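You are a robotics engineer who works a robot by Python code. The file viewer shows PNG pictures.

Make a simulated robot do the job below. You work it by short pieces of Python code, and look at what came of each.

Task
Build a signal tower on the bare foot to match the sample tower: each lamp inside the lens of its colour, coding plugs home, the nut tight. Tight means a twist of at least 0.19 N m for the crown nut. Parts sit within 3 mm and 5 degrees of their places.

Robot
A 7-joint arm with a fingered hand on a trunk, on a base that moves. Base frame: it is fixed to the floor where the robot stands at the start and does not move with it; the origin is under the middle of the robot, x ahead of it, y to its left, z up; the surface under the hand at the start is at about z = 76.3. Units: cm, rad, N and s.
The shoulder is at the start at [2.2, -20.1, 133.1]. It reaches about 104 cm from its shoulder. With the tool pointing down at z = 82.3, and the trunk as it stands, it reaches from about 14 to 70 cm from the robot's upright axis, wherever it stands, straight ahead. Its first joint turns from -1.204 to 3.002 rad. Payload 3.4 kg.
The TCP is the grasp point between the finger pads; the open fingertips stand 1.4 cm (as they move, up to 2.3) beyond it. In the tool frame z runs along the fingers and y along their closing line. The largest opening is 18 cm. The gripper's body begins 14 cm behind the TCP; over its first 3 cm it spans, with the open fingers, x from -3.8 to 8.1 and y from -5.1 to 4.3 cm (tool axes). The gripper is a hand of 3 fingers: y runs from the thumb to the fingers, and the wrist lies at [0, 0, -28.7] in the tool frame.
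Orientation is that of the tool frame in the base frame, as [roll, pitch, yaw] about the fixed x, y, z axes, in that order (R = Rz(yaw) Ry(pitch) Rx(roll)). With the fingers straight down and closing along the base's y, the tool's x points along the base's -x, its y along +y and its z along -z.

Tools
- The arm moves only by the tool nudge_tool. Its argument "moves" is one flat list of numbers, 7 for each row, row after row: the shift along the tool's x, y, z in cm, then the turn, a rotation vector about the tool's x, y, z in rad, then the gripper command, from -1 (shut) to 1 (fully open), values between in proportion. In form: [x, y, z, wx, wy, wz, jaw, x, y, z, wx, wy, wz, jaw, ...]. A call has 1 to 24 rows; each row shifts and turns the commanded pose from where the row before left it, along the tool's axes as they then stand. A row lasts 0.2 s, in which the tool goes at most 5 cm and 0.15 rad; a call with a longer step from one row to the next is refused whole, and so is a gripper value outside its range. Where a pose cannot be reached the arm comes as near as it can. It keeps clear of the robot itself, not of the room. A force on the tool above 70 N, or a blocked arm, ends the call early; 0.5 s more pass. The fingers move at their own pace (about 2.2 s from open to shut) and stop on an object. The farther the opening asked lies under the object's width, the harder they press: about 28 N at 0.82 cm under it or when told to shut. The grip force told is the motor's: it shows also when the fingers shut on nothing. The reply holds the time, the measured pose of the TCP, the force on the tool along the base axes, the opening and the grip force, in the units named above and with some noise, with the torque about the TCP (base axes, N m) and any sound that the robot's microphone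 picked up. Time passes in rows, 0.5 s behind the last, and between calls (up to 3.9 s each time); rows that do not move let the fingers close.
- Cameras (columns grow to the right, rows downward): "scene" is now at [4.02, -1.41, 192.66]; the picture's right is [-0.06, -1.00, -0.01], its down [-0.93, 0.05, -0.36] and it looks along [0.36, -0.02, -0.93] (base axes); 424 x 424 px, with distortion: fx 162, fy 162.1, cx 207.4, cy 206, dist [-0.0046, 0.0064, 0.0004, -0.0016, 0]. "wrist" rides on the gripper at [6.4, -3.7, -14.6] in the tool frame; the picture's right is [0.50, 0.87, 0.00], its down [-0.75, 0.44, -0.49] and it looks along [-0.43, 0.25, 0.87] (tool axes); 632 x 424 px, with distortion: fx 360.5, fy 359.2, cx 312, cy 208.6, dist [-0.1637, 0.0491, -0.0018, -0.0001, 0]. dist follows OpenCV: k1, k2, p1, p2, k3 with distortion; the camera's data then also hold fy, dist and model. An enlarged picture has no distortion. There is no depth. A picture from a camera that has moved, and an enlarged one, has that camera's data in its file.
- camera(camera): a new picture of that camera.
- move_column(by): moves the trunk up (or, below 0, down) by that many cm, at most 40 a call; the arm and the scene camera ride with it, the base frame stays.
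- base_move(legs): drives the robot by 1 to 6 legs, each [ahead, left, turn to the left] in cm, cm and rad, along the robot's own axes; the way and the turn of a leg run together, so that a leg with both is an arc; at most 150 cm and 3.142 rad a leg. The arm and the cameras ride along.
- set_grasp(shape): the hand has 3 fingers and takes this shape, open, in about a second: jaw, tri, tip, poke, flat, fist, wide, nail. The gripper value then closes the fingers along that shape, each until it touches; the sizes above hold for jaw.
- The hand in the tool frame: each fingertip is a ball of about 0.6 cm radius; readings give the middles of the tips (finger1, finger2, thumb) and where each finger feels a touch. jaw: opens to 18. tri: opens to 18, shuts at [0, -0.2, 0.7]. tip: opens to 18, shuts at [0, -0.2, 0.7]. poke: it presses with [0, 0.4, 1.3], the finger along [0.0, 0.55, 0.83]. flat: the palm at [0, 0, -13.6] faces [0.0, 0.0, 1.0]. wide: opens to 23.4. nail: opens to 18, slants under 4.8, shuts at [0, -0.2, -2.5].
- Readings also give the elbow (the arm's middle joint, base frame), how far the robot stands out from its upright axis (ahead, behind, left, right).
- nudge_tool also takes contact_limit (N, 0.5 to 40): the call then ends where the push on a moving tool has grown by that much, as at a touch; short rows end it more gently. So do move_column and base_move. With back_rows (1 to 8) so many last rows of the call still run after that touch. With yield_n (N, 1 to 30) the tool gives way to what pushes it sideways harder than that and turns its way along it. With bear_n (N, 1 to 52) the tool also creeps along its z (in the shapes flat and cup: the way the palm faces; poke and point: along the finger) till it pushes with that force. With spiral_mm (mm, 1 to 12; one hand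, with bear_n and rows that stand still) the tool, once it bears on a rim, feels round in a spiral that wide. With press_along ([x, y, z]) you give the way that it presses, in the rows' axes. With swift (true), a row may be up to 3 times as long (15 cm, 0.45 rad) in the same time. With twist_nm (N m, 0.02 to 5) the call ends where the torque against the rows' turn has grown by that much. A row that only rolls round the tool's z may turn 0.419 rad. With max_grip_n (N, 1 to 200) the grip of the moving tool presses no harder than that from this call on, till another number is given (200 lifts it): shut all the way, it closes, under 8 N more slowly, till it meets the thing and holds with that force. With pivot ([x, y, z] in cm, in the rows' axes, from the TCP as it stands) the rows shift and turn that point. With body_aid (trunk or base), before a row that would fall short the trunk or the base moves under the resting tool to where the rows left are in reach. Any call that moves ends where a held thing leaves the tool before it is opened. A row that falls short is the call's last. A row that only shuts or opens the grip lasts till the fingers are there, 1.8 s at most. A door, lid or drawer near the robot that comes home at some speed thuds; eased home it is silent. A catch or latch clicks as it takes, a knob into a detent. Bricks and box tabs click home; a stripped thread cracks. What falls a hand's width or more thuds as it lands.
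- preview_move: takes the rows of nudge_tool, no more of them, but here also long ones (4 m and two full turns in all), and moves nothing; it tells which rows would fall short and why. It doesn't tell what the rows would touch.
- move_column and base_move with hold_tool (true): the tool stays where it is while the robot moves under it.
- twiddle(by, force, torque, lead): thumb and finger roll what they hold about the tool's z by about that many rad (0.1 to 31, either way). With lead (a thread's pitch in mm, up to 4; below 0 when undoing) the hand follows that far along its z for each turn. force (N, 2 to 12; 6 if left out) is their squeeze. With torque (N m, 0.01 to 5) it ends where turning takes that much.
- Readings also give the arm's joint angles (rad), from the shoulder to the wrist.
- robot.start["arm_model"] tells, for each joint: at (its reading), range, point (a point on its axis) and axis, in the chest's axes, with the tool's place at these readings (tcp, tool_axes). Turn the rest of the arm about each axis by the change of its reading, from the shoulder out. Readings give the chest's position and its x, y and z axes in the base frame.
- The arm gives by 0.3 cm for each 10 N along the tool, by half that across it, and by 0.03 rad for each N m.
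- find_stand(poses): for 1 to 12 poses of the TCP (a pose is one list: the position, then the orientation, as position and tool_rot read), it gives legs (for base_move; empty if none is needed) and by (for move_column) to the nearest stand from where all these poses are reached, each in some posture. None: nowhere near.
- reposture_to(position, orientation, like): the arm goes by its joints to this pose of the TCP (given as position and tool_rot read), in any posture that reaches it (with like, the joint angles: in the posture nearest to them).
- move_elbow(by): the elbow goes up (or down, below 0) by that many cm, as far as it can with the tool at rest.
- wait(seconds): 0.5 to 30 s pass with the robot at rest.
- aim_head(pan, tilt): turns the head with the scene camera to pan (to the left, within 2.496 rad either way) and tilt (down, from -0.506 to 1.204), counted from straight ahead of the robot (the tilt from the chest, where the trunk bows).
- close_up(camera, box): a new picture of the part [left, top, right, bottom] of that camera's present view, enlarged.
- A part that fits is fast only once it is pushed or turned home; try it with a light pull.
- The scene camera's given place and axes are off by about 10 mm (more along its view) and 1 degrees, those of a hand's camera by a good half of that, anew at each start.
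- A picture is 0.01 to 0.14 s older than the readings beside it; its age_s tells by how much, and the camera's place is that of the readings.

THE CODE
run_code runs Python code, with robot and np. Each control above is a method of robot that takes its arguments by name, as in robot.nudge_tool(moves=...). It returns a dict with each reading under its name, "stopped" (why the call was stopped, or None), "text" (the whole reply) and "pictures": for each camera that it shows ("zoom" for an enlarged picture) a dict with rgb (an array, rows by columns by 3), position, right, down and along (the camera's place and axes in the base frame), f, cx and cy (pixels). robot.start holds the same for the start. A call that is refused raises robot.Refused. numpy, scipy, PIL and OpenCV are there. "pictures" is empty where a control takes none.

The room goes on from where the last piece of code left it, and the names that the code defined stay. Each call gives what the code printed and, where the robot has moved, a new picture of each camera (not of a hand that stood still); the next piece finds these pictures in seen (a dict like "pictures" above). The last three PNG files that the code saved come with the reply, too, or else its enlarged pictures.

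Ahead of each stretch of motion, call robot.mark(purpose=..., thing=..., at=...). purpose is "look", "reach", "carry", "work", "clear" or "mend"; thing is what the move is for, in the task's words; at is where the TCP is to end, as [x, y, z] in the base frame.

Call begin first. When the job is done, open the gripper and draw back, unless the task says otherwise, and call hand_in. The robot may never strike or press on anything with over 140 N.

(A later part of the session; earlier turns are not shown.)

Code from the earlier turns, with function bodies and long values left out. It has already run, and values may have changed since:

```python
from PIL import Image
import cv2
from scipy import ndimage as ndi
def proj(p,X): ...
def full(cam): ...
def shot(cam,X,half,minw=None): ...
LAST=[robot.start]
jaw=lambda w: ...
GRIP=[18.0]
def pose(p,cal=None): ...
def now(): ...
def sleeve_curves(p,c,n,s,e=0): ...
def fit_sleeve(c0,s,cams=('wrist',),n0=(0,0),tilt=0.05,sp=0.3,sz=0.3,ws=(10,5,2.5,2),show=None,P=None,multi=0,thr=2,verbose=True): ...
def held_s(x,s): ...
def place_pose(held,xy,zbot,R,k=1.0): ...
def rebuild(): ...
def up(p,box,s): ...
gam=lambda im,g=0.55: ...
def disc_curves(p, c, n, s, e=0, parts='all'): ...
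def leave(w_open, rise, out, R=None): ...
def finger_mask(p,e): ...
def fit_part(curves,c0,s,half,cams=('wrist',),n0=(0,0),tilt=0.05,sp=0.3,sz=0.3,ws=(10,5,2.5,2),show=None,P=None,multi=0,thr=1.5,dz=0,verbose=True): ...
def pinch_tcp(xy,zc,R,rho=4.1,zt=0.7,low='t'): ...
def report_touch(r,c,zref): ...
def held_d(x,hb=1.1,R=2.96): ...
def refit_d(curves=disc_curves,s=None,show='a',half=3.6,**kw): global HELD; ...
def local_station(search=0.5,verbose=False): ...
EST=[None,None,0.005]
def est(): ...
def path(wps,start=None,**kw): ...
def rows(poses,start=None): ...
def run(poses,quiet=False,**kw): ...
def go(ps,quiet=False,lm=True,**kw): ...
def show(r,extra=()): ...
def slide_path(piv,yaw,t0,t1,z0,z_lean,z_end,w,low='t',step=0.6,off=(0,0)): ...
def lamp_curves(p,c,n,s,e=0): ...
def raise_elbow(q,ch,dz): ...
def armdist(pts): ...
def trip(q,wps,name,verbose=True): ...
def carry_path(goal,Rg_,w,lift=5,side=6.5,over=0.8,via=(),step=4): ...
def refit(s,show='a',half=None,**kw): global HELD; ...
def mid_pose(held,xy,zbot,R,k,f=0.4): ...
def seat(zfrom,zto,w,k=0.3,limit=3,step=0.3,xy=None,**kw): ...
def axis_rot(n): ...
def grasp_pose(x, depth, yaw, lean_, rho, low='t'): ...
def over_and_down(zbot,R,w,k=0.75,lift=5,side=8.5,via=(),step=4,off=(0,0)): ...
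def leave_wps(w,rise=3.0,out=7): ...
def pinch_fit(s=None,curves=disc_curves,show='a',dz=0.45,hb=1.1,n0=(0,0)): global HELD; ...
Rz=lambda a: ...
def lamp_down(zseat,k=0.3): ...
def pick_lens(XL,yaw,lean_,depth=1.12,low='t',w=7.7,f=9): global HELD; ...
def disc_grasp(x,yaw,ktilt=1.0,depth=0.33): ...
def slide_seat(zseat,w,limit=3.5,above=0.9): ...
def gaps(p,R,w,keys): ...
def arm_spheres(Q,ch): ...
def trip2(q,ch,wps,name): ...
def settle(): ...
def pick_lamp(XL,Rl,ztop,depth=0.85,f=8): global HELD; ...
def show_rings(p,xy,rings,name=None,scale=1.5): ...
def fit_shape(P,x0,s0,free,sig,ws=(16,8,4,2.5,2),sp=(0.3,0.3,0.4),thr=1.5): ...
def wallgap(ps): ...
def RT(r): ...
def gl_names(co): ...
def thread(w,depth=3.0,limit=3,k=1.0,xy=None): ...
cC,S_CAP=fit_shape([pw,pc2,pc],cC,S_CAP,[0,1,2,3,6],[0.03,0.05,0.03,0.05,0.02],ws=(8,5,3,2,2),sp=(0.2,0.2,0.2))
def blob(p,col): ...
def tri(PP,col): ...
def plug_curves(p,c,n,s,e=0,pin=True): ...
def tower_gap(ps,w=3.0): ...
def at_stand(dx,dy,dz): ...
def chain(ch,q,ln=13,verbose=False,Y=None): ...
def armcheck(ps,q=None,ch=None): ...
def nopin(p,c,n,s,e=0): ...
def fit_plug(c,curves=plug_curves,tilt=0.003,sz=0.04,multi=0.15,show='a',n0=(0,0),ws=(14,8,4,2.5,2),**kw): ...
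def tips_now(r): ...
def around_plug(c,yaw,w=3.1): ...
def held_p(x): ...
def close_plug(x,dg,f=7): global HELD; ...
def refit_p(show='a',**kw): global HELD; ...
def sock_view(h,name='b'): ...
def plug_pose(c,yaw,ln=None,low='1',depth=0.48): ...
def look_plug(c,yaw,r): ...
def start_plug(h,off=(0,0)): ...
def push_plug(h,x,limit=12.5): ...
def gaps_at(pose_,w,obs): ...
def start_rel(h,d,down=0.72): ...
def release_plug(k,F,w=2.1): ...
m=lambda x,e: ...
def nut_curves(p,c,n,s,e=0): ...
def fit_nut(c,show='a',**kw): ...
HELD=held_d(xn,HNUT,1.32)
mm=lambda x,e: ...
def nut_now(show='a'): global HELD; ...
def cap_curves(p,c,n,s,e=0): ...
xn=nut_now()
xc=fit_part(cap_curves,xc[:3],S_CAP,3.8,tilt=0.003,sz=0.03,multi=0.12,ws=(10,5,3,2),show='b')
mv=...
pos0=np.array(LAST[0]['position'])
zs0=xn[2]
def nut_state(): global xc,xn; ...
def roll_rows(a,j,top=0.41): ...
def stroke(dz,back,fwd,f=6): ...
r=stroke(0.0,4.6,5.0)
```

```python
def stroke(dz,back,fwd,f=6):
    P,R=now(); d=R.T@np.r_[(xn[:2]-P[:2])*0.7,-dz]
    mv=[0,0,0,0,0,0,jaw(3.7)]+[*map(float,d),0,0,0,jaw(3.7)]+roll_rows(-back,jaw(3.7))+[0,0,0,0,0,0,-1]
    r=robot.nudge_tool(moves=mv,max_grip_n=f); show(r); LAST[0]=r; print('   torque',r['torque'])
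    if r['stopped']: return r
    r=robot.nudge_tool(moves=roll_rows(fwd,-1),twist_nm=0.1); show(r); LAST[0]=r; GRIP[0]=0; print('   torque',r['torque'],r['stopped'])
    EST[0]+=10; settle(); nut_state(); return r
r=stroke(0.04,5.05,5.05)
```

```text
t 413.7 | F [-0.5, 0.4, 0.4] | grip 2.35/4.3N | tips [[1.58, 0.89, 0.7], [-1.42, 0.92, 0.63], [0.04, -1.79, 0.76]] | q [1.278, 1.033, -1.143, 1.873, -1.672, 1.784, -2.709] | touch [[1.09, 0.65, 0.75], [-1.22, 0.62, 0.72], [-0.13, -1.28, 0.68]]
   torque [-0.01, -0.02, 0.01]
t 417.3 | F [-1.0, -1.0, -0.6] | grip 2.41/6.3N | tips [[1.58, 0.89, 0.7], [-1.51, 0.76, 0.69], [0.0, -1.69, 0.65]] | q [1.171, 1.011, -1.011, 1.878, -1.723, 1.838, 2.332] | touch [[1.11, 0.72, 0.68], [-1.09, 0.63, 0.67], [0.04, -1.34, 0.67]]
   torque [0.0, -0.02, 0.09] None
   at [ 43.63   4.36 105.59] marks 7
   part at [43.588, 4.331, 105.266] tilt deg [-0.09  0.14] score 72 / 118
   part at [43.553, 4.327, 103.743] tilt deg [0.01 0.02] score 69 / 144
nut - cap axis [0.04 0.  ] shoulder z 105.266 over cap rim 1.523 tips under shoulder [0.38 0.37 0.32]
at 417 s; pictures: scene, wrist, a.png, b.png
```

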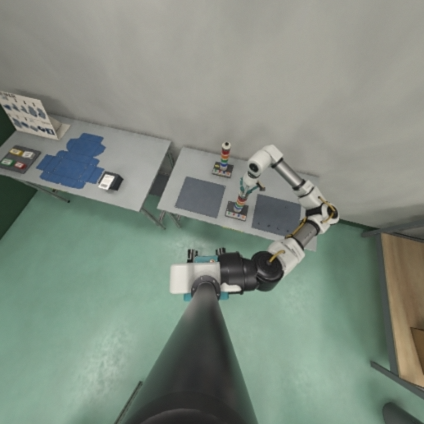

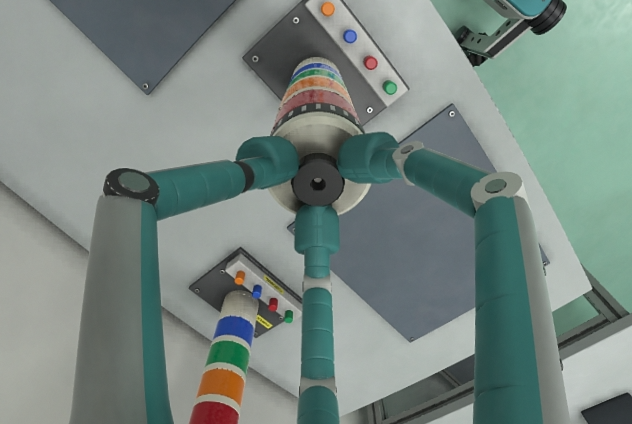

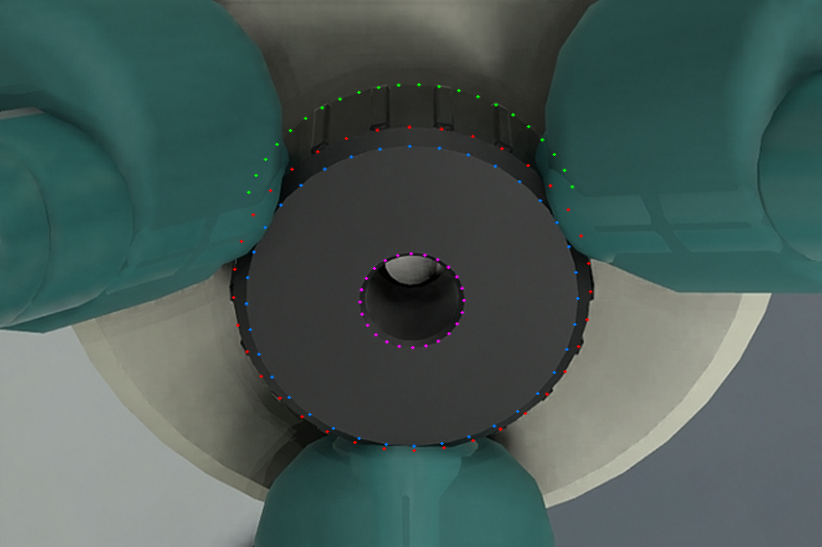

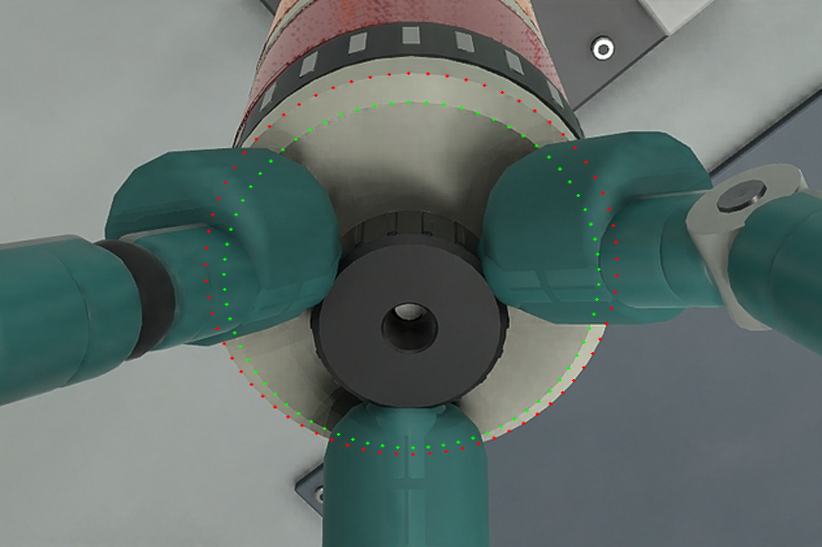

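```python
q7=LAST[0]['joint angles'][6]
mv=[0,0,0,0,0,0,-1]+[v for i in range(18) for v in (0,0,0,0,0,0.03,-1)]
r=robot.nudge_tool(moves=mv,twist_nm=0.17,max_grip_n=15); show(r); LAST[0]=r; print(r['text'])
EST[0]+=10; settle(); nut_state(); print('turned',r['joint angles'][6]-q7)
```

```text
t 421.5 | F [0.6, -3.2, -0.3] | grip 2.36/14.7N | tips [[1.45, 0.87, 0.65], [-1.36, 0.8, 0.82], [0.06, -1.53, 0.56]] | q [1.152, 1.0, -0.983, 1.874, -1.73, 1.855, 2.868] | touch [[1.11, 0.72, 0.57], [-1.1, 0.62, 0.69], [-0.1, -1.3, 0.6]]
clock: 421.5
position: [43.63, 4.39, 105.62]
tool_rot: [-3.138, -0.001, 2.976]
contact_force: [0.6, -3.2, -0.3]
torque: [-0.03, -0.03, 0.12]
grip_width: 2.36
grip_force: 14.7
shape: tip
fingertips: [[1.45, 0.87, 0.65], [-1.36, 0.8, 0.82], [0.06, -1.53, 0.56]]
touch: [[1.11, 0.72, 0.57], [-1.1, 0.62, 0.69], [-0.1, -1.3, 0.6]]
joint angles: [1.152, 1.0, -0.983, 1.874, -1.73, 1.855, 2.868]
elbow: [31.69, -27.53, 125.62]
joints allow a turn about the tool's z of: [0.175, -5.76]
trunk travel left (down, up): [-43.7, 10.5]
robot x, y, heading: [-8.13, 12.77, 0.347]
stands out: [56.2, 29.1, 26.6, 60.2]
chest position: [-7.3, 11.87, 133.33]
chest axes: [[0.9403, 0.3402, -0.0088], [-0.3402, 0.9403, 0.0059], [0.0103, -0.0025, 0.9999]]
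head pan, tilt: [-0.056, 1.201]
   at [ 43.69   4.23 105.56] marks 6
   part at [43.642, 4.241, 105.256] tilt deg [-0.05  0.21] score 66 / 118
   part at [43.594, 4.258, 103.726] tilt deg [ 0.02 -0.  ] score 70 / 144
nut - cap axis [ 0.05 -0.02] shoulder z 105.256 over cap rim 1.530 tips under shoulder [0.34 0.52 0.25]
turned 0.536
at 422 s; pictures: scene, wrist, a.png, b.png
```

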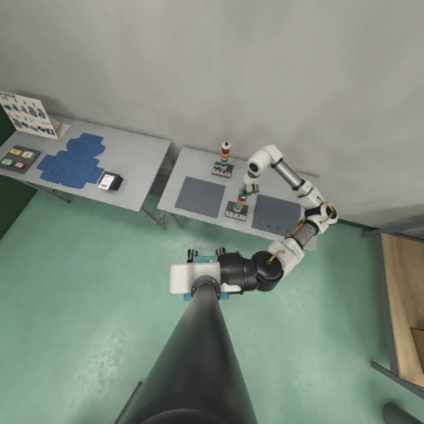

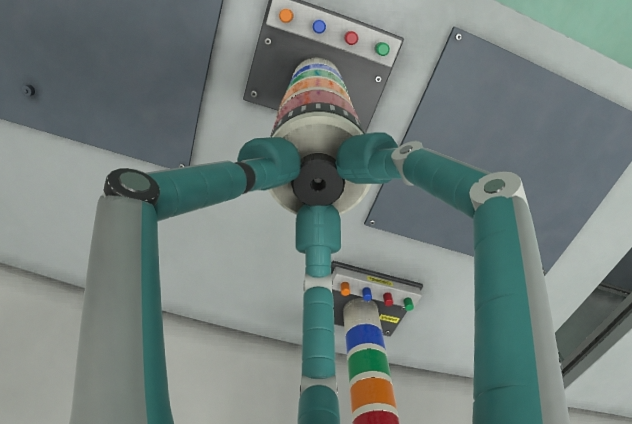

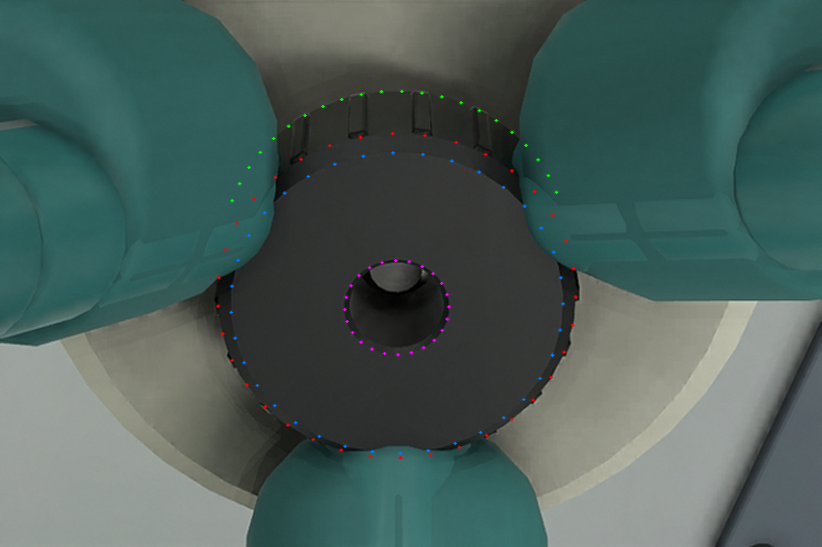

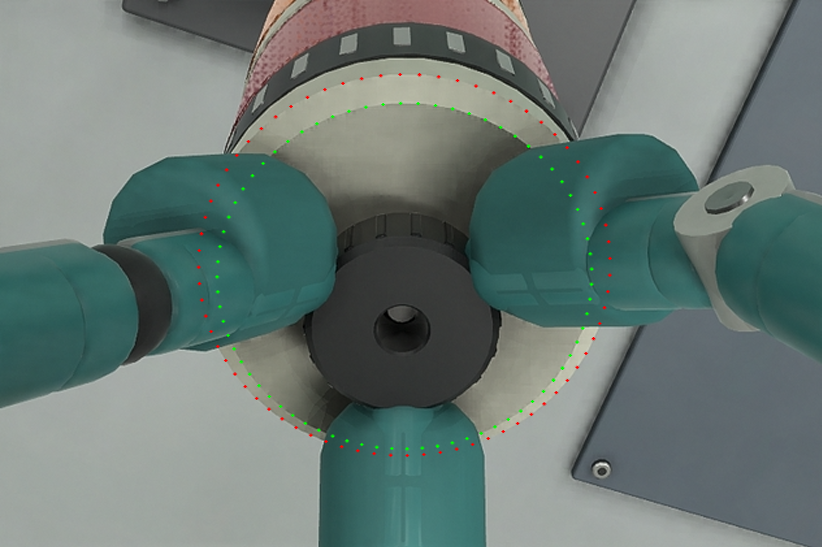

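```python
P,R=now(); d=R.T@np.r_[(xn[:2]-P[:2])*0.7,0.0]
mv=[0,0,0,0,0,0,jaw(3.7)]+[*map(float,d),0,0,0,jaw(3.7)]+roll_rows(-3.6,jaw(3.7))+[0,0,0,0,0,0,-1]
r=robot.nudge_tool(moves=mv,max_grip_n=17); show(r); LAST[0]=r; print('   torque',r['torque'])
if not r['stopped']:
    pA=shot('wrist',xn[:3],2.0,minw=40) if full('wrist') else None
    q7=r['joint angles'][6]
    r=robot.nudge_tool(moves=[v for i in range(24) for v in (0,0,0,0,0,0.06,-1)],twist_nm=0.25); show(r); LAST[0]=r
    print('torque',r['torque'],'turned',r['joint angles'][6]-q7,r['stopped'],r.get('heard'))
    EST[0]+=10; settle(); nut_state()
    Image.fromarray(np.hstack([pA['rgb'],fit_part.P[0]['rgb']*0+shot('wrist',xn[:3],2.0,minw=40)['rgb']])).save('b.png')
```

```text
t 426.4 | F [-0.4, 0.7, -0.8] | grip 2.27/12.0N | tips [[1.4, 1.01, 0.67], [-1.36, 0.8, 0.82], [0.1, -1.5, 0.58]] | q [1.257, 1.028, -1.108, 1.876, -1.679, 1.803, -0.714] | touch [[1.22, 0.81, 0.67], [-1.15, 0.68, 0.76], [0.05, -1.17, 0.57]]
   torque [0.03, -0.02, -0.01]
t 431.7 | F [2.5, 2.6, 0.2] | grip 2.25/16.9N | tips [[1.51, 0.8, 0.7], [-1.36, 0.8, 0.82], [0.1, -1.5, 0.58]] | q [1.218, 1.021, -1.066, 1.871, -1.695, 1.817, 0.71] | touch [[1.2, 0.69, 0.74], [-1.1, 0.67, 0.67], [-0.01, -1.14, 0.67]]
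torque [0.0, 0.03, 0.24] turned 1.424 None None
   at [ 43.62   4.41 105.57] marks 5
   part at [43.574, 4.293, 105.241] tilt deg [0.08 0.16] score 69 / 118
   part at [43.585, 4.313, 103.716] tilt deg [-0.    0.02] score 63 / 144
nut - cap axis [-0.01 -0.02] shoulder z 105.241 over cap rim 1.525 tips under shoulder [0.36 0.48 0.26]
at 432 s; pictures: scene, wrist, a.png, b.png
```

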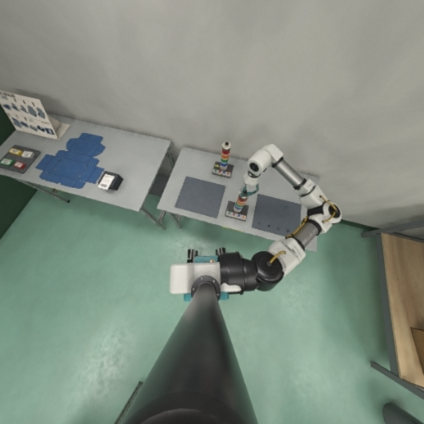

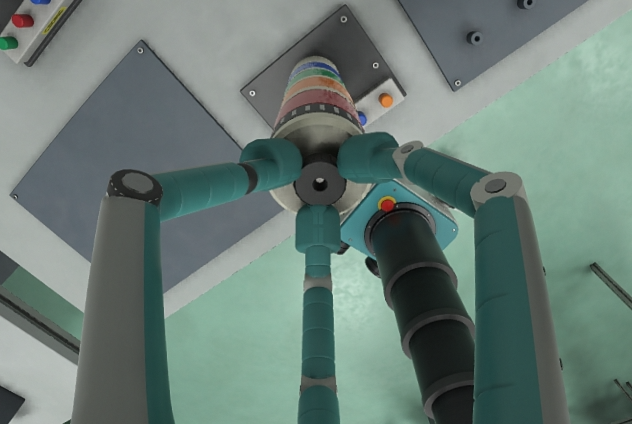

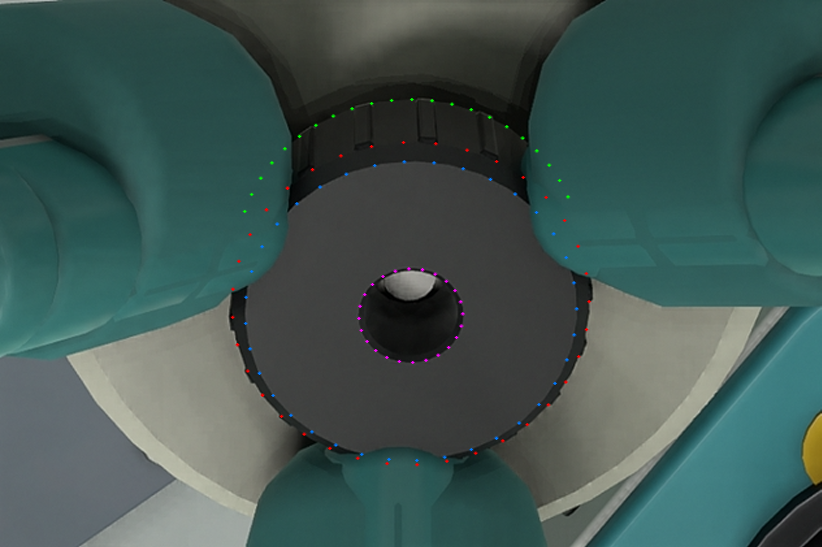

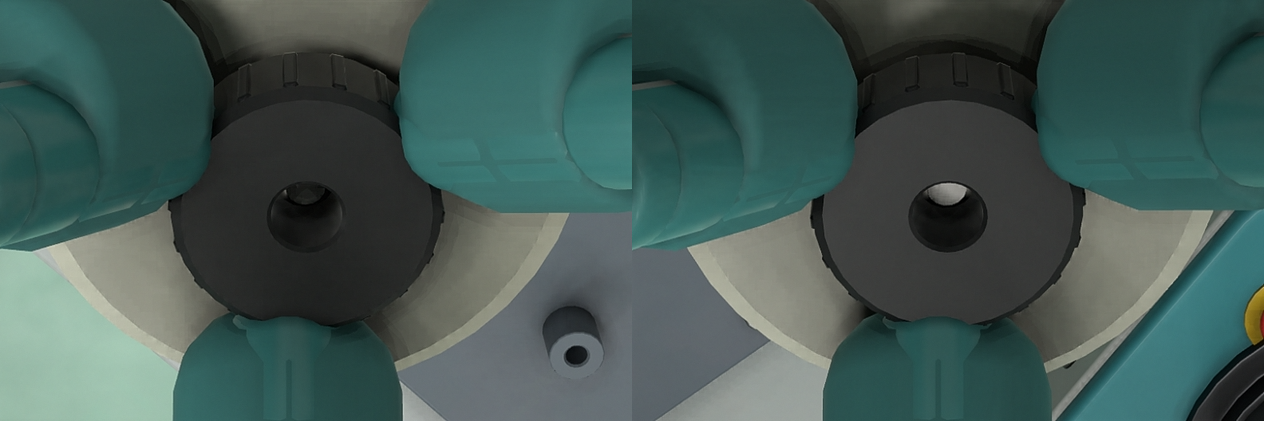

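```python
rc=robot.camera(camera='wrist'); print([k for k in rc if k not in ('pictures','text')])
T_=[]
for i in range(3):
    r=robot.wait(seconds=0.5); T_.append(r['torque']); LAST[0]=r
print(T_, r.get('mean force'))
```

```text
['stopped', 'taken']
[[0.02, -0.07, 0.13], [0.05, -0.05, 0.02], [0.04, -0.11, 0.01]] [12.32, -1.03, 0.11]
at 433 s; pictures: scene, wrist
```

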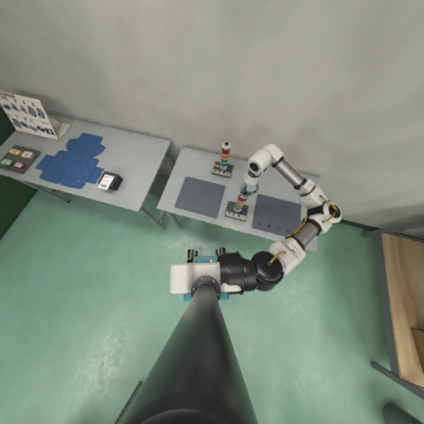

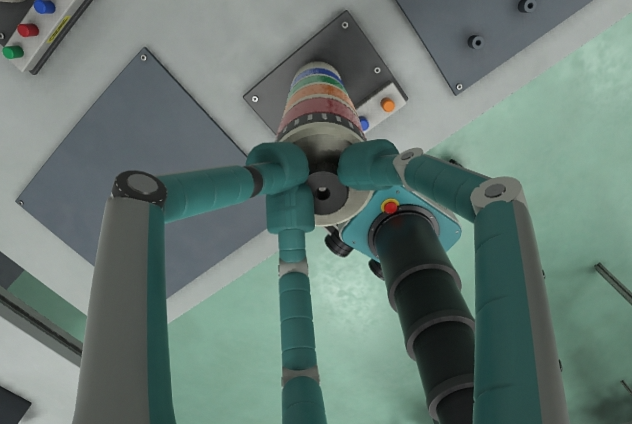

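```python
print(r['text']); local_station(); P,R=now(); print(P)
full('wrist'); p=shot('wrist',xn[:3],3.5,minw=40); Image.fromarray(cv2.resize(p['rgb'],None,fx=1.5,fy=1.5)).save('a.png')
T=tips_now(r); print((T-xn[:3]).round(2),np.linalg.norm(T[:,:2]-xn[:2],axis=1))
```

```text
clock: 433.2
position: [44.18, 4.4, 105.61]
tool_rot: [3.14, -0.004, -1.156]
contact_force: [12.5, 0.3, -0.3]
mean force: [12.32, -1.03, 0.11]
torque: [0.04, -0.11, 0.01]
grip_width: 1.9
grip_force: 16.6
shape: tip
fingertips: [[1.29, 1.08, 0.65], [-0.7, -1.2, -0.04], [-0.02, -1.12, 0.56]]
touch: [[0.87, 0.83, 0.53], -, [-0.29, -1.0, 0.43]]
joint angles: [1.222, 1.021, -1.065, 1.871, -1.702, 1.819, 0.719]
elbow: [31.86, -27.9, 126.81]
trunk travel left (down, up): [-43.7, 10.5]
robot x, y, heading: [-8.13, 12.78, 0.347]
stands out: [56.4, 29.1, 26.6, 60.5]
chest position: [-7.12, 11.9, 132.95]
chest axes: [[0.9403, 0.3403, -0.0112], [-0.3402, 0.9403, 0.0068], [0.0129, -0.0026, 0.9999]]
head pan, tilt: [-0.056, 1.201]
[ 44.1    4.21 105.6 ]
[[ 0.06 -1.7  -0.29]
 [ 1.34  1.04  0.39]
 [ 1.54  0.38 -0.21]] [1.71 1.7  1.59]
at 433 s; pictures: a.png
```

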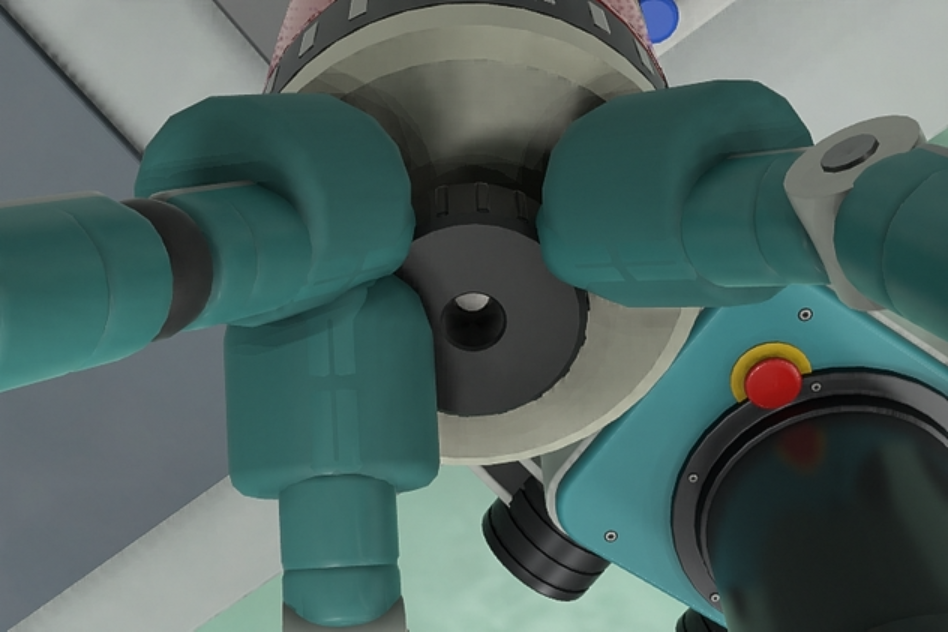

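```python
robot.mark(purpose='mend',thing='crown nut',at=[43.6,4.35,105.6])
r=robot.nudge_tool(moves=[0,0,0,0,0,0,jaw(4.4)]); show(r); LAST[0]=r; GRIP[0]=4.4
EST[0]+=10; settle(); nut_state(); print(r['torque'])
```

```text
t 435.9 | F [0.6, -0.5, 0.4] | grip 4.47/0.0N | tips [[2.48, 1.38, 0.64], [-2.49, 1.47, 0.73], [0.05, -2.8, 0.69]] | q [1.22, 1.021, -1.065, 1.861, -1.702, 1.813, 0.71] | mean force [1.99, -0.48, 0.14]
   at [ 44.13   4.24 105.6 ] marks 5
   part at [43.533, 4.285, 105.23] tilt deg [0.03 0.11] score 98 / 118
   part at [43.548, 4.302, 103.711] tilt deg [-0.01  0.04] score 93 / 144
nut - cap axis [-0.01 -0.02] shoulder z 105.230 over cap rim 1.519 tips under shoulder [0.26 0.37 0.32]
[0.02, 0.03, -0.04]
at 436 s; pictures: scene, wrist, a.png, b.png
```

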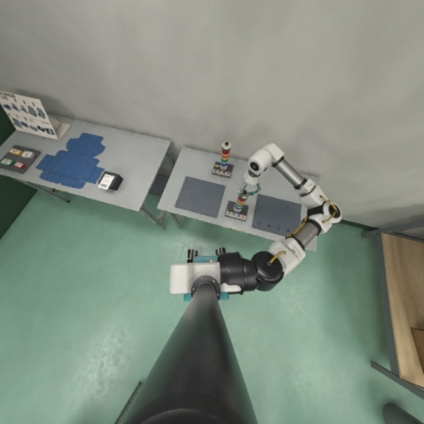

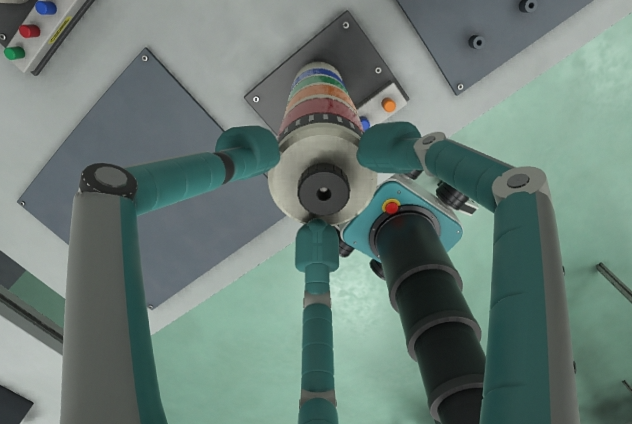

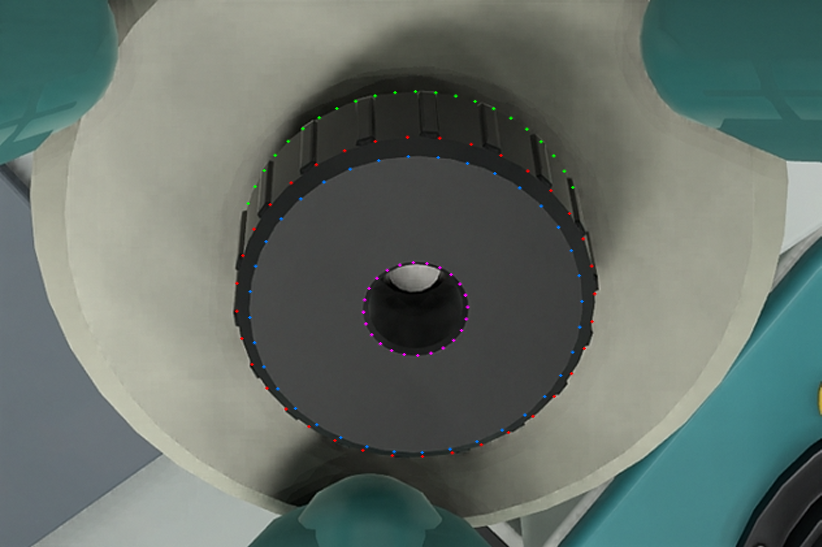

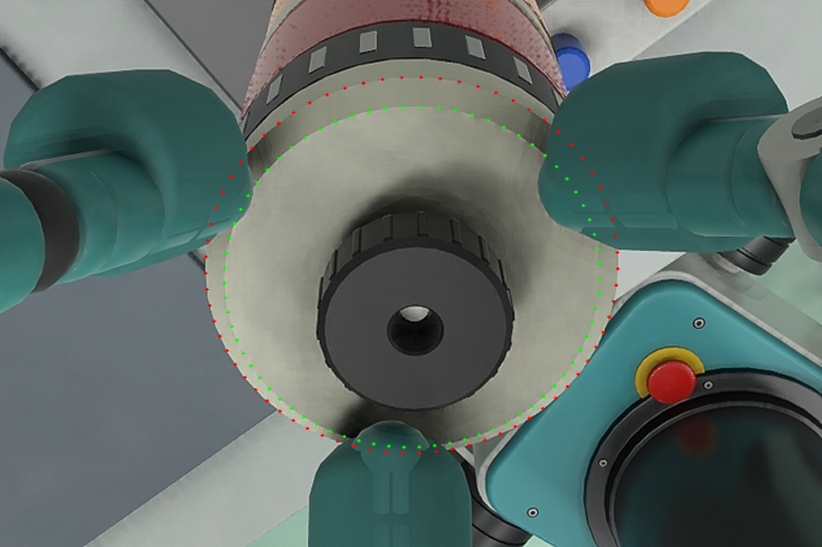

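```python
P,R=now(); Rv=place_pose((np.zeros(3),np.array([0,0,-1.])),[0,0],0,R,1.0)[1]
tgt=np.r_[xn[:2],xn[2]+0.7-0.38]
robot.mark(purpose='mend',thing='crown nut',at=[float(v) for v in tgt])
r=go([(0.5*(P+tgt),R,4.0),(tgt,Rv,3.6)],contact_limit=3)
nut_state(); P,R=now(); print('TCP - nut',(P-xn[:3]).round(3), r['torque'])
```

```text
t 436.9 | F [0.4, -0.1, -0.6] | grip 3.48/0.0N | tips [[2.07, 1.2, 0.74], [-2.1, 1.23, 0.73], [0.01, -2.56, 0.75]] | q [1.215, 1.025, -1.065, 1.89, -1.691, 1.819, 0.73]
   at [ 42.95   4.33 105.55] miss [-0.58  0.05  0.  ] mrad [-3.8  8.6  8.3] marks 5 elbow [31.46, -27.83, 126.5]
   part at [43.569, 4.28, 105.225] tilt deg [ 0.02 -0.03] score 95 / 118
   part at [43.582, 4.292, 103.71] tilt deg [-0.    0.01] score 82 / 144
nut - cap axis [-0.01 -0.01] shoulder z 105.225 over cap rim 1.515 tips under shoulder [0.4  0.39 0.44]
TCP - nut [-0.62  0.05  0.33] [0.0, 0.01, 0.02]
at 437 s; pictures: scene, wrist, a.png, b.png
```

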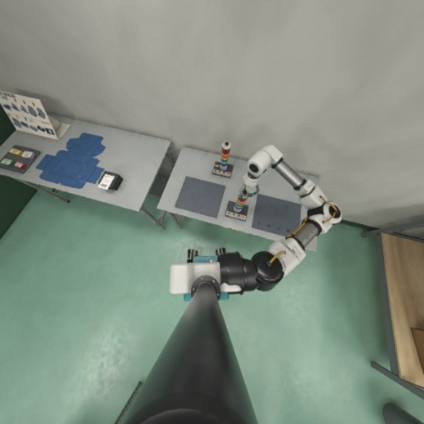

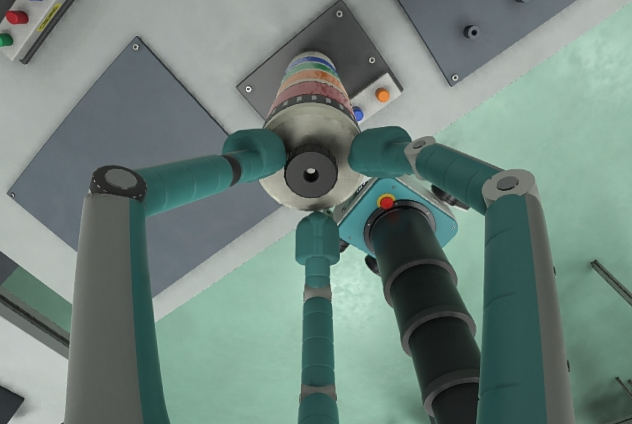

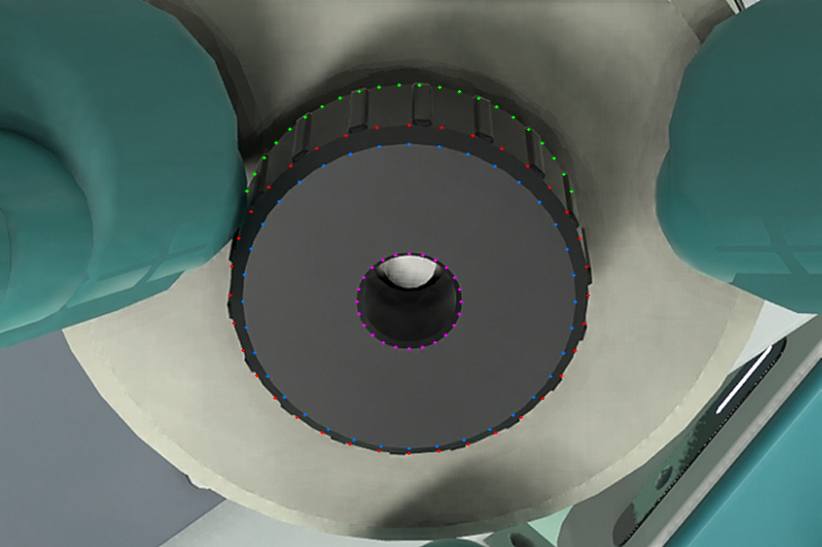

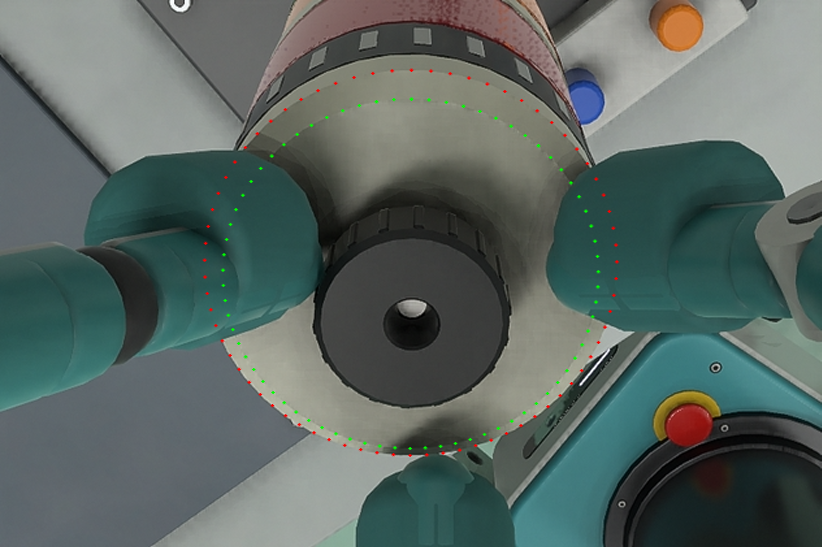

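```python
EST[0]+=10; settle(); P,R=now()
Rv=place_pose((np.zeros(3),np.array([0,0,-1.])),[0,0],0,R,0.7)[1]
tgt=np.r_[xn[:2],P[2]]
r=go([(0.5*(P+tgt),R,3.6),(tgt,Rv,3.6)],contact_limit=3)
nut_state(); P,R=now(); print('TCP - nut',(P-xn[:3]).round(3), r['torque'], r['chest position'], r['chest axes'])
```

```text
at [ 42.95   4.33 105.55] marks 5
t 437.9 | F [0.4, -0.1, -0.4] | grip 3.49/0.1N | tips [[2.07, 1.2, 0.74], [-2.1, 1.23, 0.73], [0.0, -2.55, 0.68]] | q [1.215, 1.025, -1.063, 1.878, -1.696, 1.813, 0.717]
   at [ 43.47   4.3  105.53] miss [-0.1   0.02 -0.03] mrad [ 0.5 -1.2  0.8] marks 5 elbow [31.46, -27.83, 126.5]
   part at [43.538, 4.268, 105.231] tilt deg [-0.26 -0.05] score 101 / 118
   part at [43.549, 4.284, 103.71] tilt deg [ 0.   -0.01] score 82 / 144
nut - cap axis [-0.01 -0.02] shoulder z 105.231 over cap rim 1.521 tips under shoulder [0.44 0.43 0.38]
TCP - nut [-0.07  0.03  0.3 ] [0.02, -0.03, -0.02] [-7.38, 12.05, 133.07] [[0.9403, 0.3402, -0.0091], [-0.3402, 0.9403, 0.005], [0.0102, -0.0016, 0.9999]]
at 438 s; pictures: scene, wrist, a.png, b.png
```

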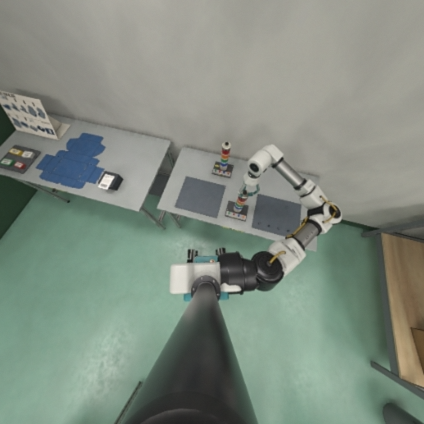

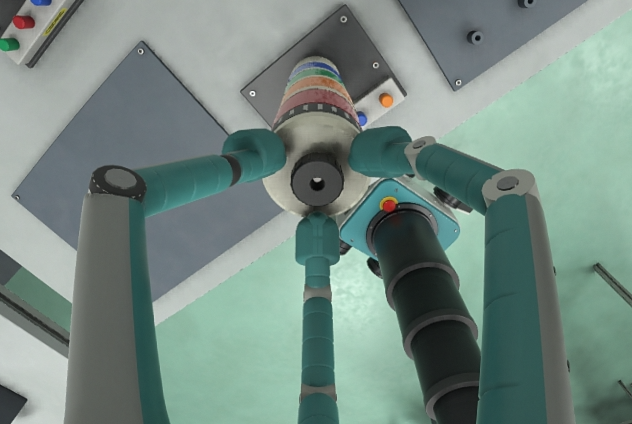

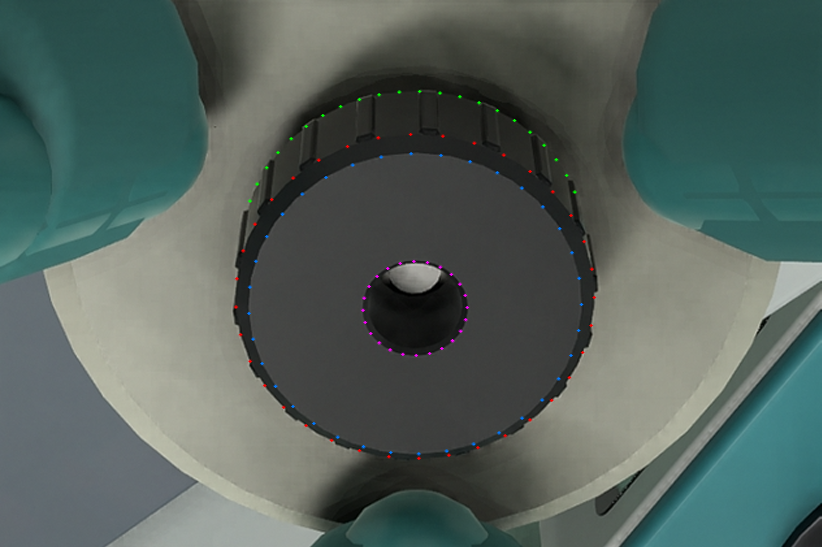

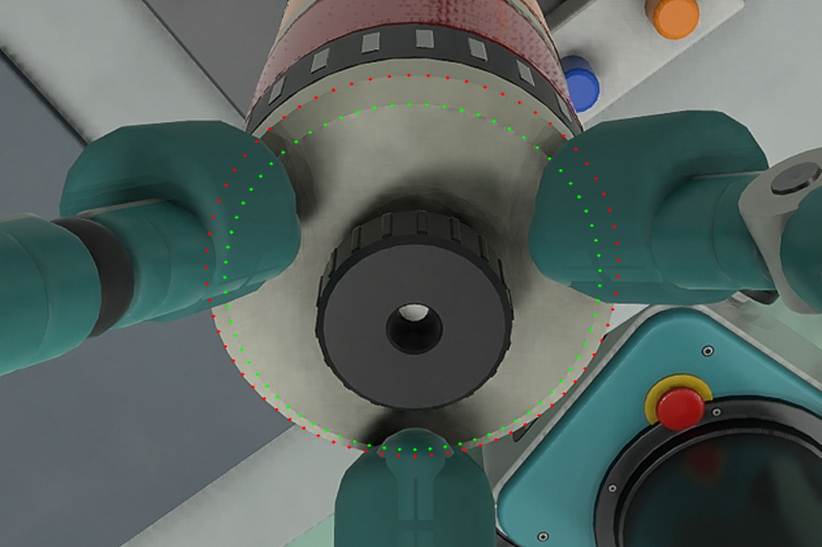

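```python
robot.mark(purpose='work',thing='crown nut',at=[43.55,4.28,105.55])
P,R=now(); d=R.T@np.array([0.05,-0.02,0]); pA=shot('wrist',xn[:3],2.0,minw=40); q7=LAST[0]['joint angles'][6]
r0=robot.nudge_tool(moves=[*map(float,d),0,0,0,jaw(3.0)]+[0,0,0,0,0,0,-1],max_grip_n=17)
r1=r2=None
if not r0['stopped']:
    r1=robot.nudge_tool(moves=[0,0,0,0,0,0,-1]+[v for i in range(12) for v in (0,0,0,0,0,0.06,-1)],twist_nm=0.29)
robot.mark(purpose='clear',thing='crown nut',at=[43.55,4.28,112.0])
r2=robot.nudge_tool(moves=[0,0,0,0,0,0,jaw(5.0)]); LAST[0]=r2; GRIP[0]=5.0
for r in (r0,r1,r2):
    if r: show(r); print('   torque',r['torque'],'turned %.3f'%(r['joint angles'][6]-q7),r['stopped'],r.get('heard'))
EST[0]+=10; settle(); nut_state()
pB=shot('wrist',xn[:3],2.0,minw=40)
Image.fromarray(np.hstack([pA['rgb'],r1['pictures']['wrist']['rgb'][:pA['rgb'].shape[0]] if r1 and 'wrist' in r1['pictures'] else pB['rgb'],pB['rgb']])).save('b.png')
```

```text
t 439.2 | F [0.9, 0.9, -0.2] | grip 2.18/16.8N | tips [[1.45, 0.79, 0.65], [-1.4, 0.85, 0.69], [-0.05, -1.61, 0.68]] | q [1.215, 1.025, -1.063, 1.878, -1.698, 1.813, 0.716] | touch [[1.08, 0.69, 0.72], [-1.15, 0.72, 0.7], [0.0, -1.35, 0.63]]
   torque [0.0, -0.01, 0.02] turned -0.001 None None
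t 443.2 | F [12.0, 1.2, 1.8] | grip 1.21/0.1N | tips [[-1.41, 0.43, -0.27], [-0.55, -1.19, 0.08], [0.02, -1.13, 0.45]] | q [1.19, 1.023, -1.028, 1.876, -1.714, 1.82, 1.431] | touch [None, None, [-0.04, -0.87, 0.54]]
   torque [0.02, -0.05, 0.05] turned 0.714 None None
t 445.1 | F [-0.3, 0.0, 0.1] | grip 5.14/0.0N | tips [[2.74, 1.69, 0.78], [-2.66, 1.51, 0.79], [0.0, -3.18, 0.72]] | q [1.189, 1.023, -1.026, 1.871, -1.712, 1.819, 1.428] | mean force [1.44, 1.39, 4.49]
   torque [-0.04, -0.01, 0.01] turned 0.711 None None
   at [ 44.03   4.23 105.57] marks 5
   part at [43.593, 4.289, 105.257] tilt deg [0.04 0.02] score 90 / 118
   part at [43.586, 4.287, 103.742] tilt deg [0.02 0.03] score 111 / 144
nut - cap axis [0.01 0.  ] shoulder z 105.257 over cap rim 1.516 tips under shoulder [0.49 0.47 0.4 ]
at 445 s; pictures: scene, wrist, a.png, b.png
```

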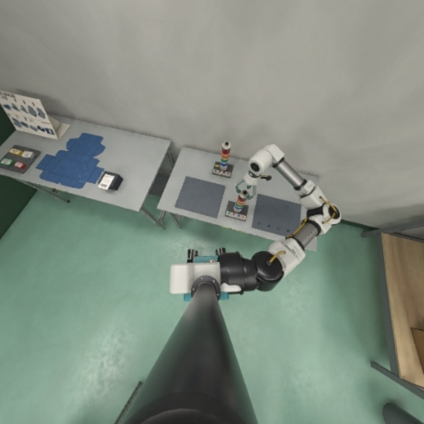

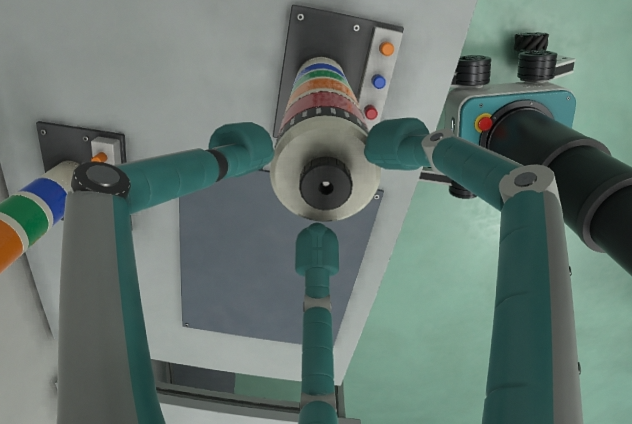

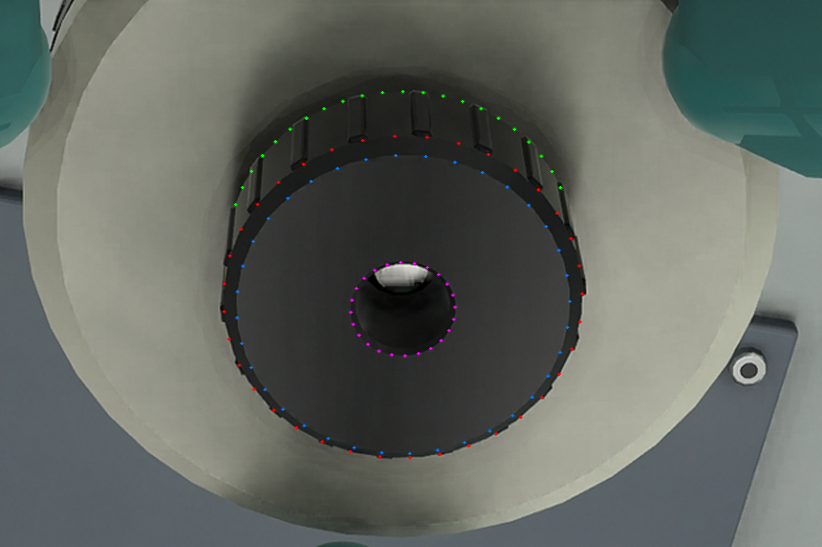

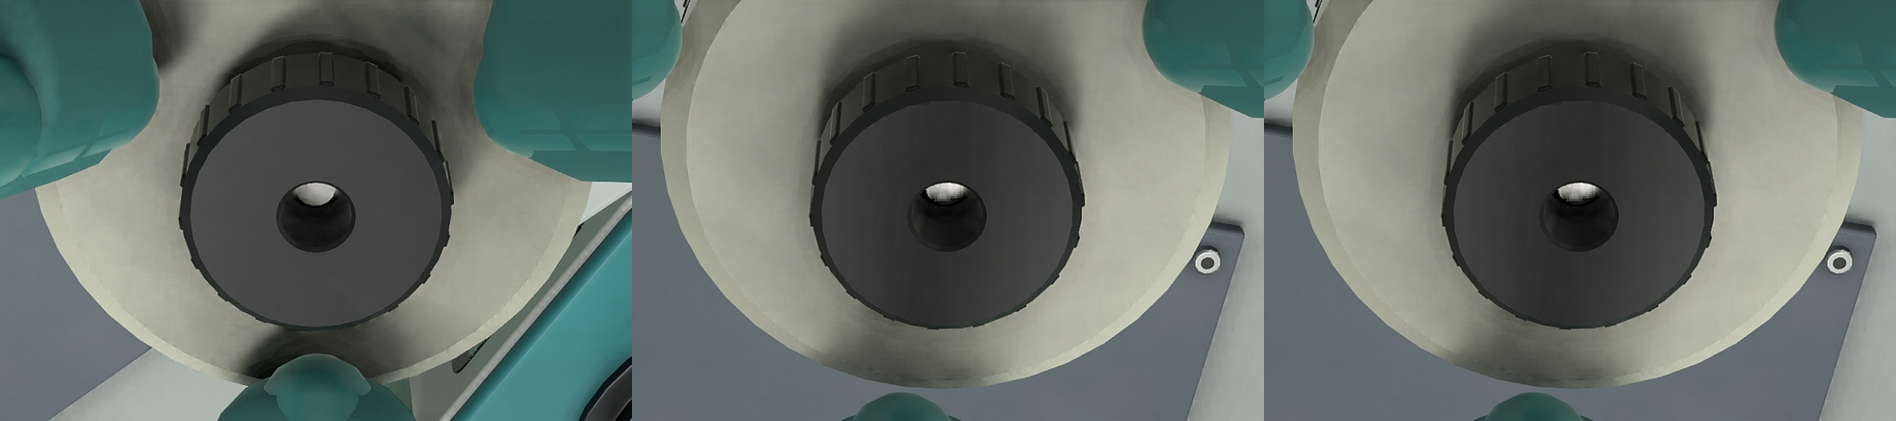

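```python
robot.mark(purpose='mend',thing='crown nut',at=[43.58,4.29,105.55])
def rib_phase(p,c):
    th=np.linspace(0,2*np.pi,720,endpoint=False); o,_=pose(p); az=np.arctan2(*(o-c)[1::-1]); th=az+np.linspace(-0.7,0.7,281)
    g=ndi.gaussian_filter(p['rgb'].astype(float).mean(2),0.8); prof=0
    for z in (0.25,0.35,0.45,0.55,0.65):
        uv=proj(p,c+np.c_[1.31*np.cos(th),1.31*np.sin(th),-z+0*th]); prof=prof+ndi.map_coordinates(g,[uv[:,1],uv[:,0]],order=1)
    e=np.abs(prof-ndi.gaussian_filter1d(prof,20)); return np.degrees(np.angle((e*np.exp(18j*th)).sum()))/18
print('rib phase before/after the slip (deg, mod 20)',rib_phase(pA,np.array([43.538,4.268,105.231])),rib_phase(pB,xn[:3]))
r=robot.nudge_tool(moves=[0,0,0.03,0,0,0,jaw(4.0)],contact_limit=3); show(r); LAST[0]=r; GRIP[0]=4.0
EST[0]+=10; settle(); nut_state(); P,R=now(); print('TCP - nut',(P-xn[:3]).round(3))
```

```text
rib phase before/after the slip (deg, mod 20) -0.05166652444103932 -1.6378455611112528
t 446.4 | F [0.3, 0.9, 0.3] | grip 4.04/0.1N | tips [[2.32, 1.4, 0.82], [-2.41, 1.34, 0.74], [0.04, -2.66, 0.71]] | q [1.19, 1.018, -1.03, 1.876, -1.71, 1.827, 1.436]
   at [ 43.67   4.37 105.56] marks 5
   part at [43.584, 4.352, 105.27] tilt deg [0.13 0.16] score 95 / 118
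   part at [43.573, 4.35, 103.745] tilt deg [0.02 0.06] score 86 / 144
nut - cap axis [0.01 0.  ] shoulder z 105.270 over cap rim 1.525 tips under shoulder [0.52 0.46 0.42]
TCP - nut [0.08 0.01 0.29]
at 446 s; pictures: scene, wrist, a.png, b.png
```

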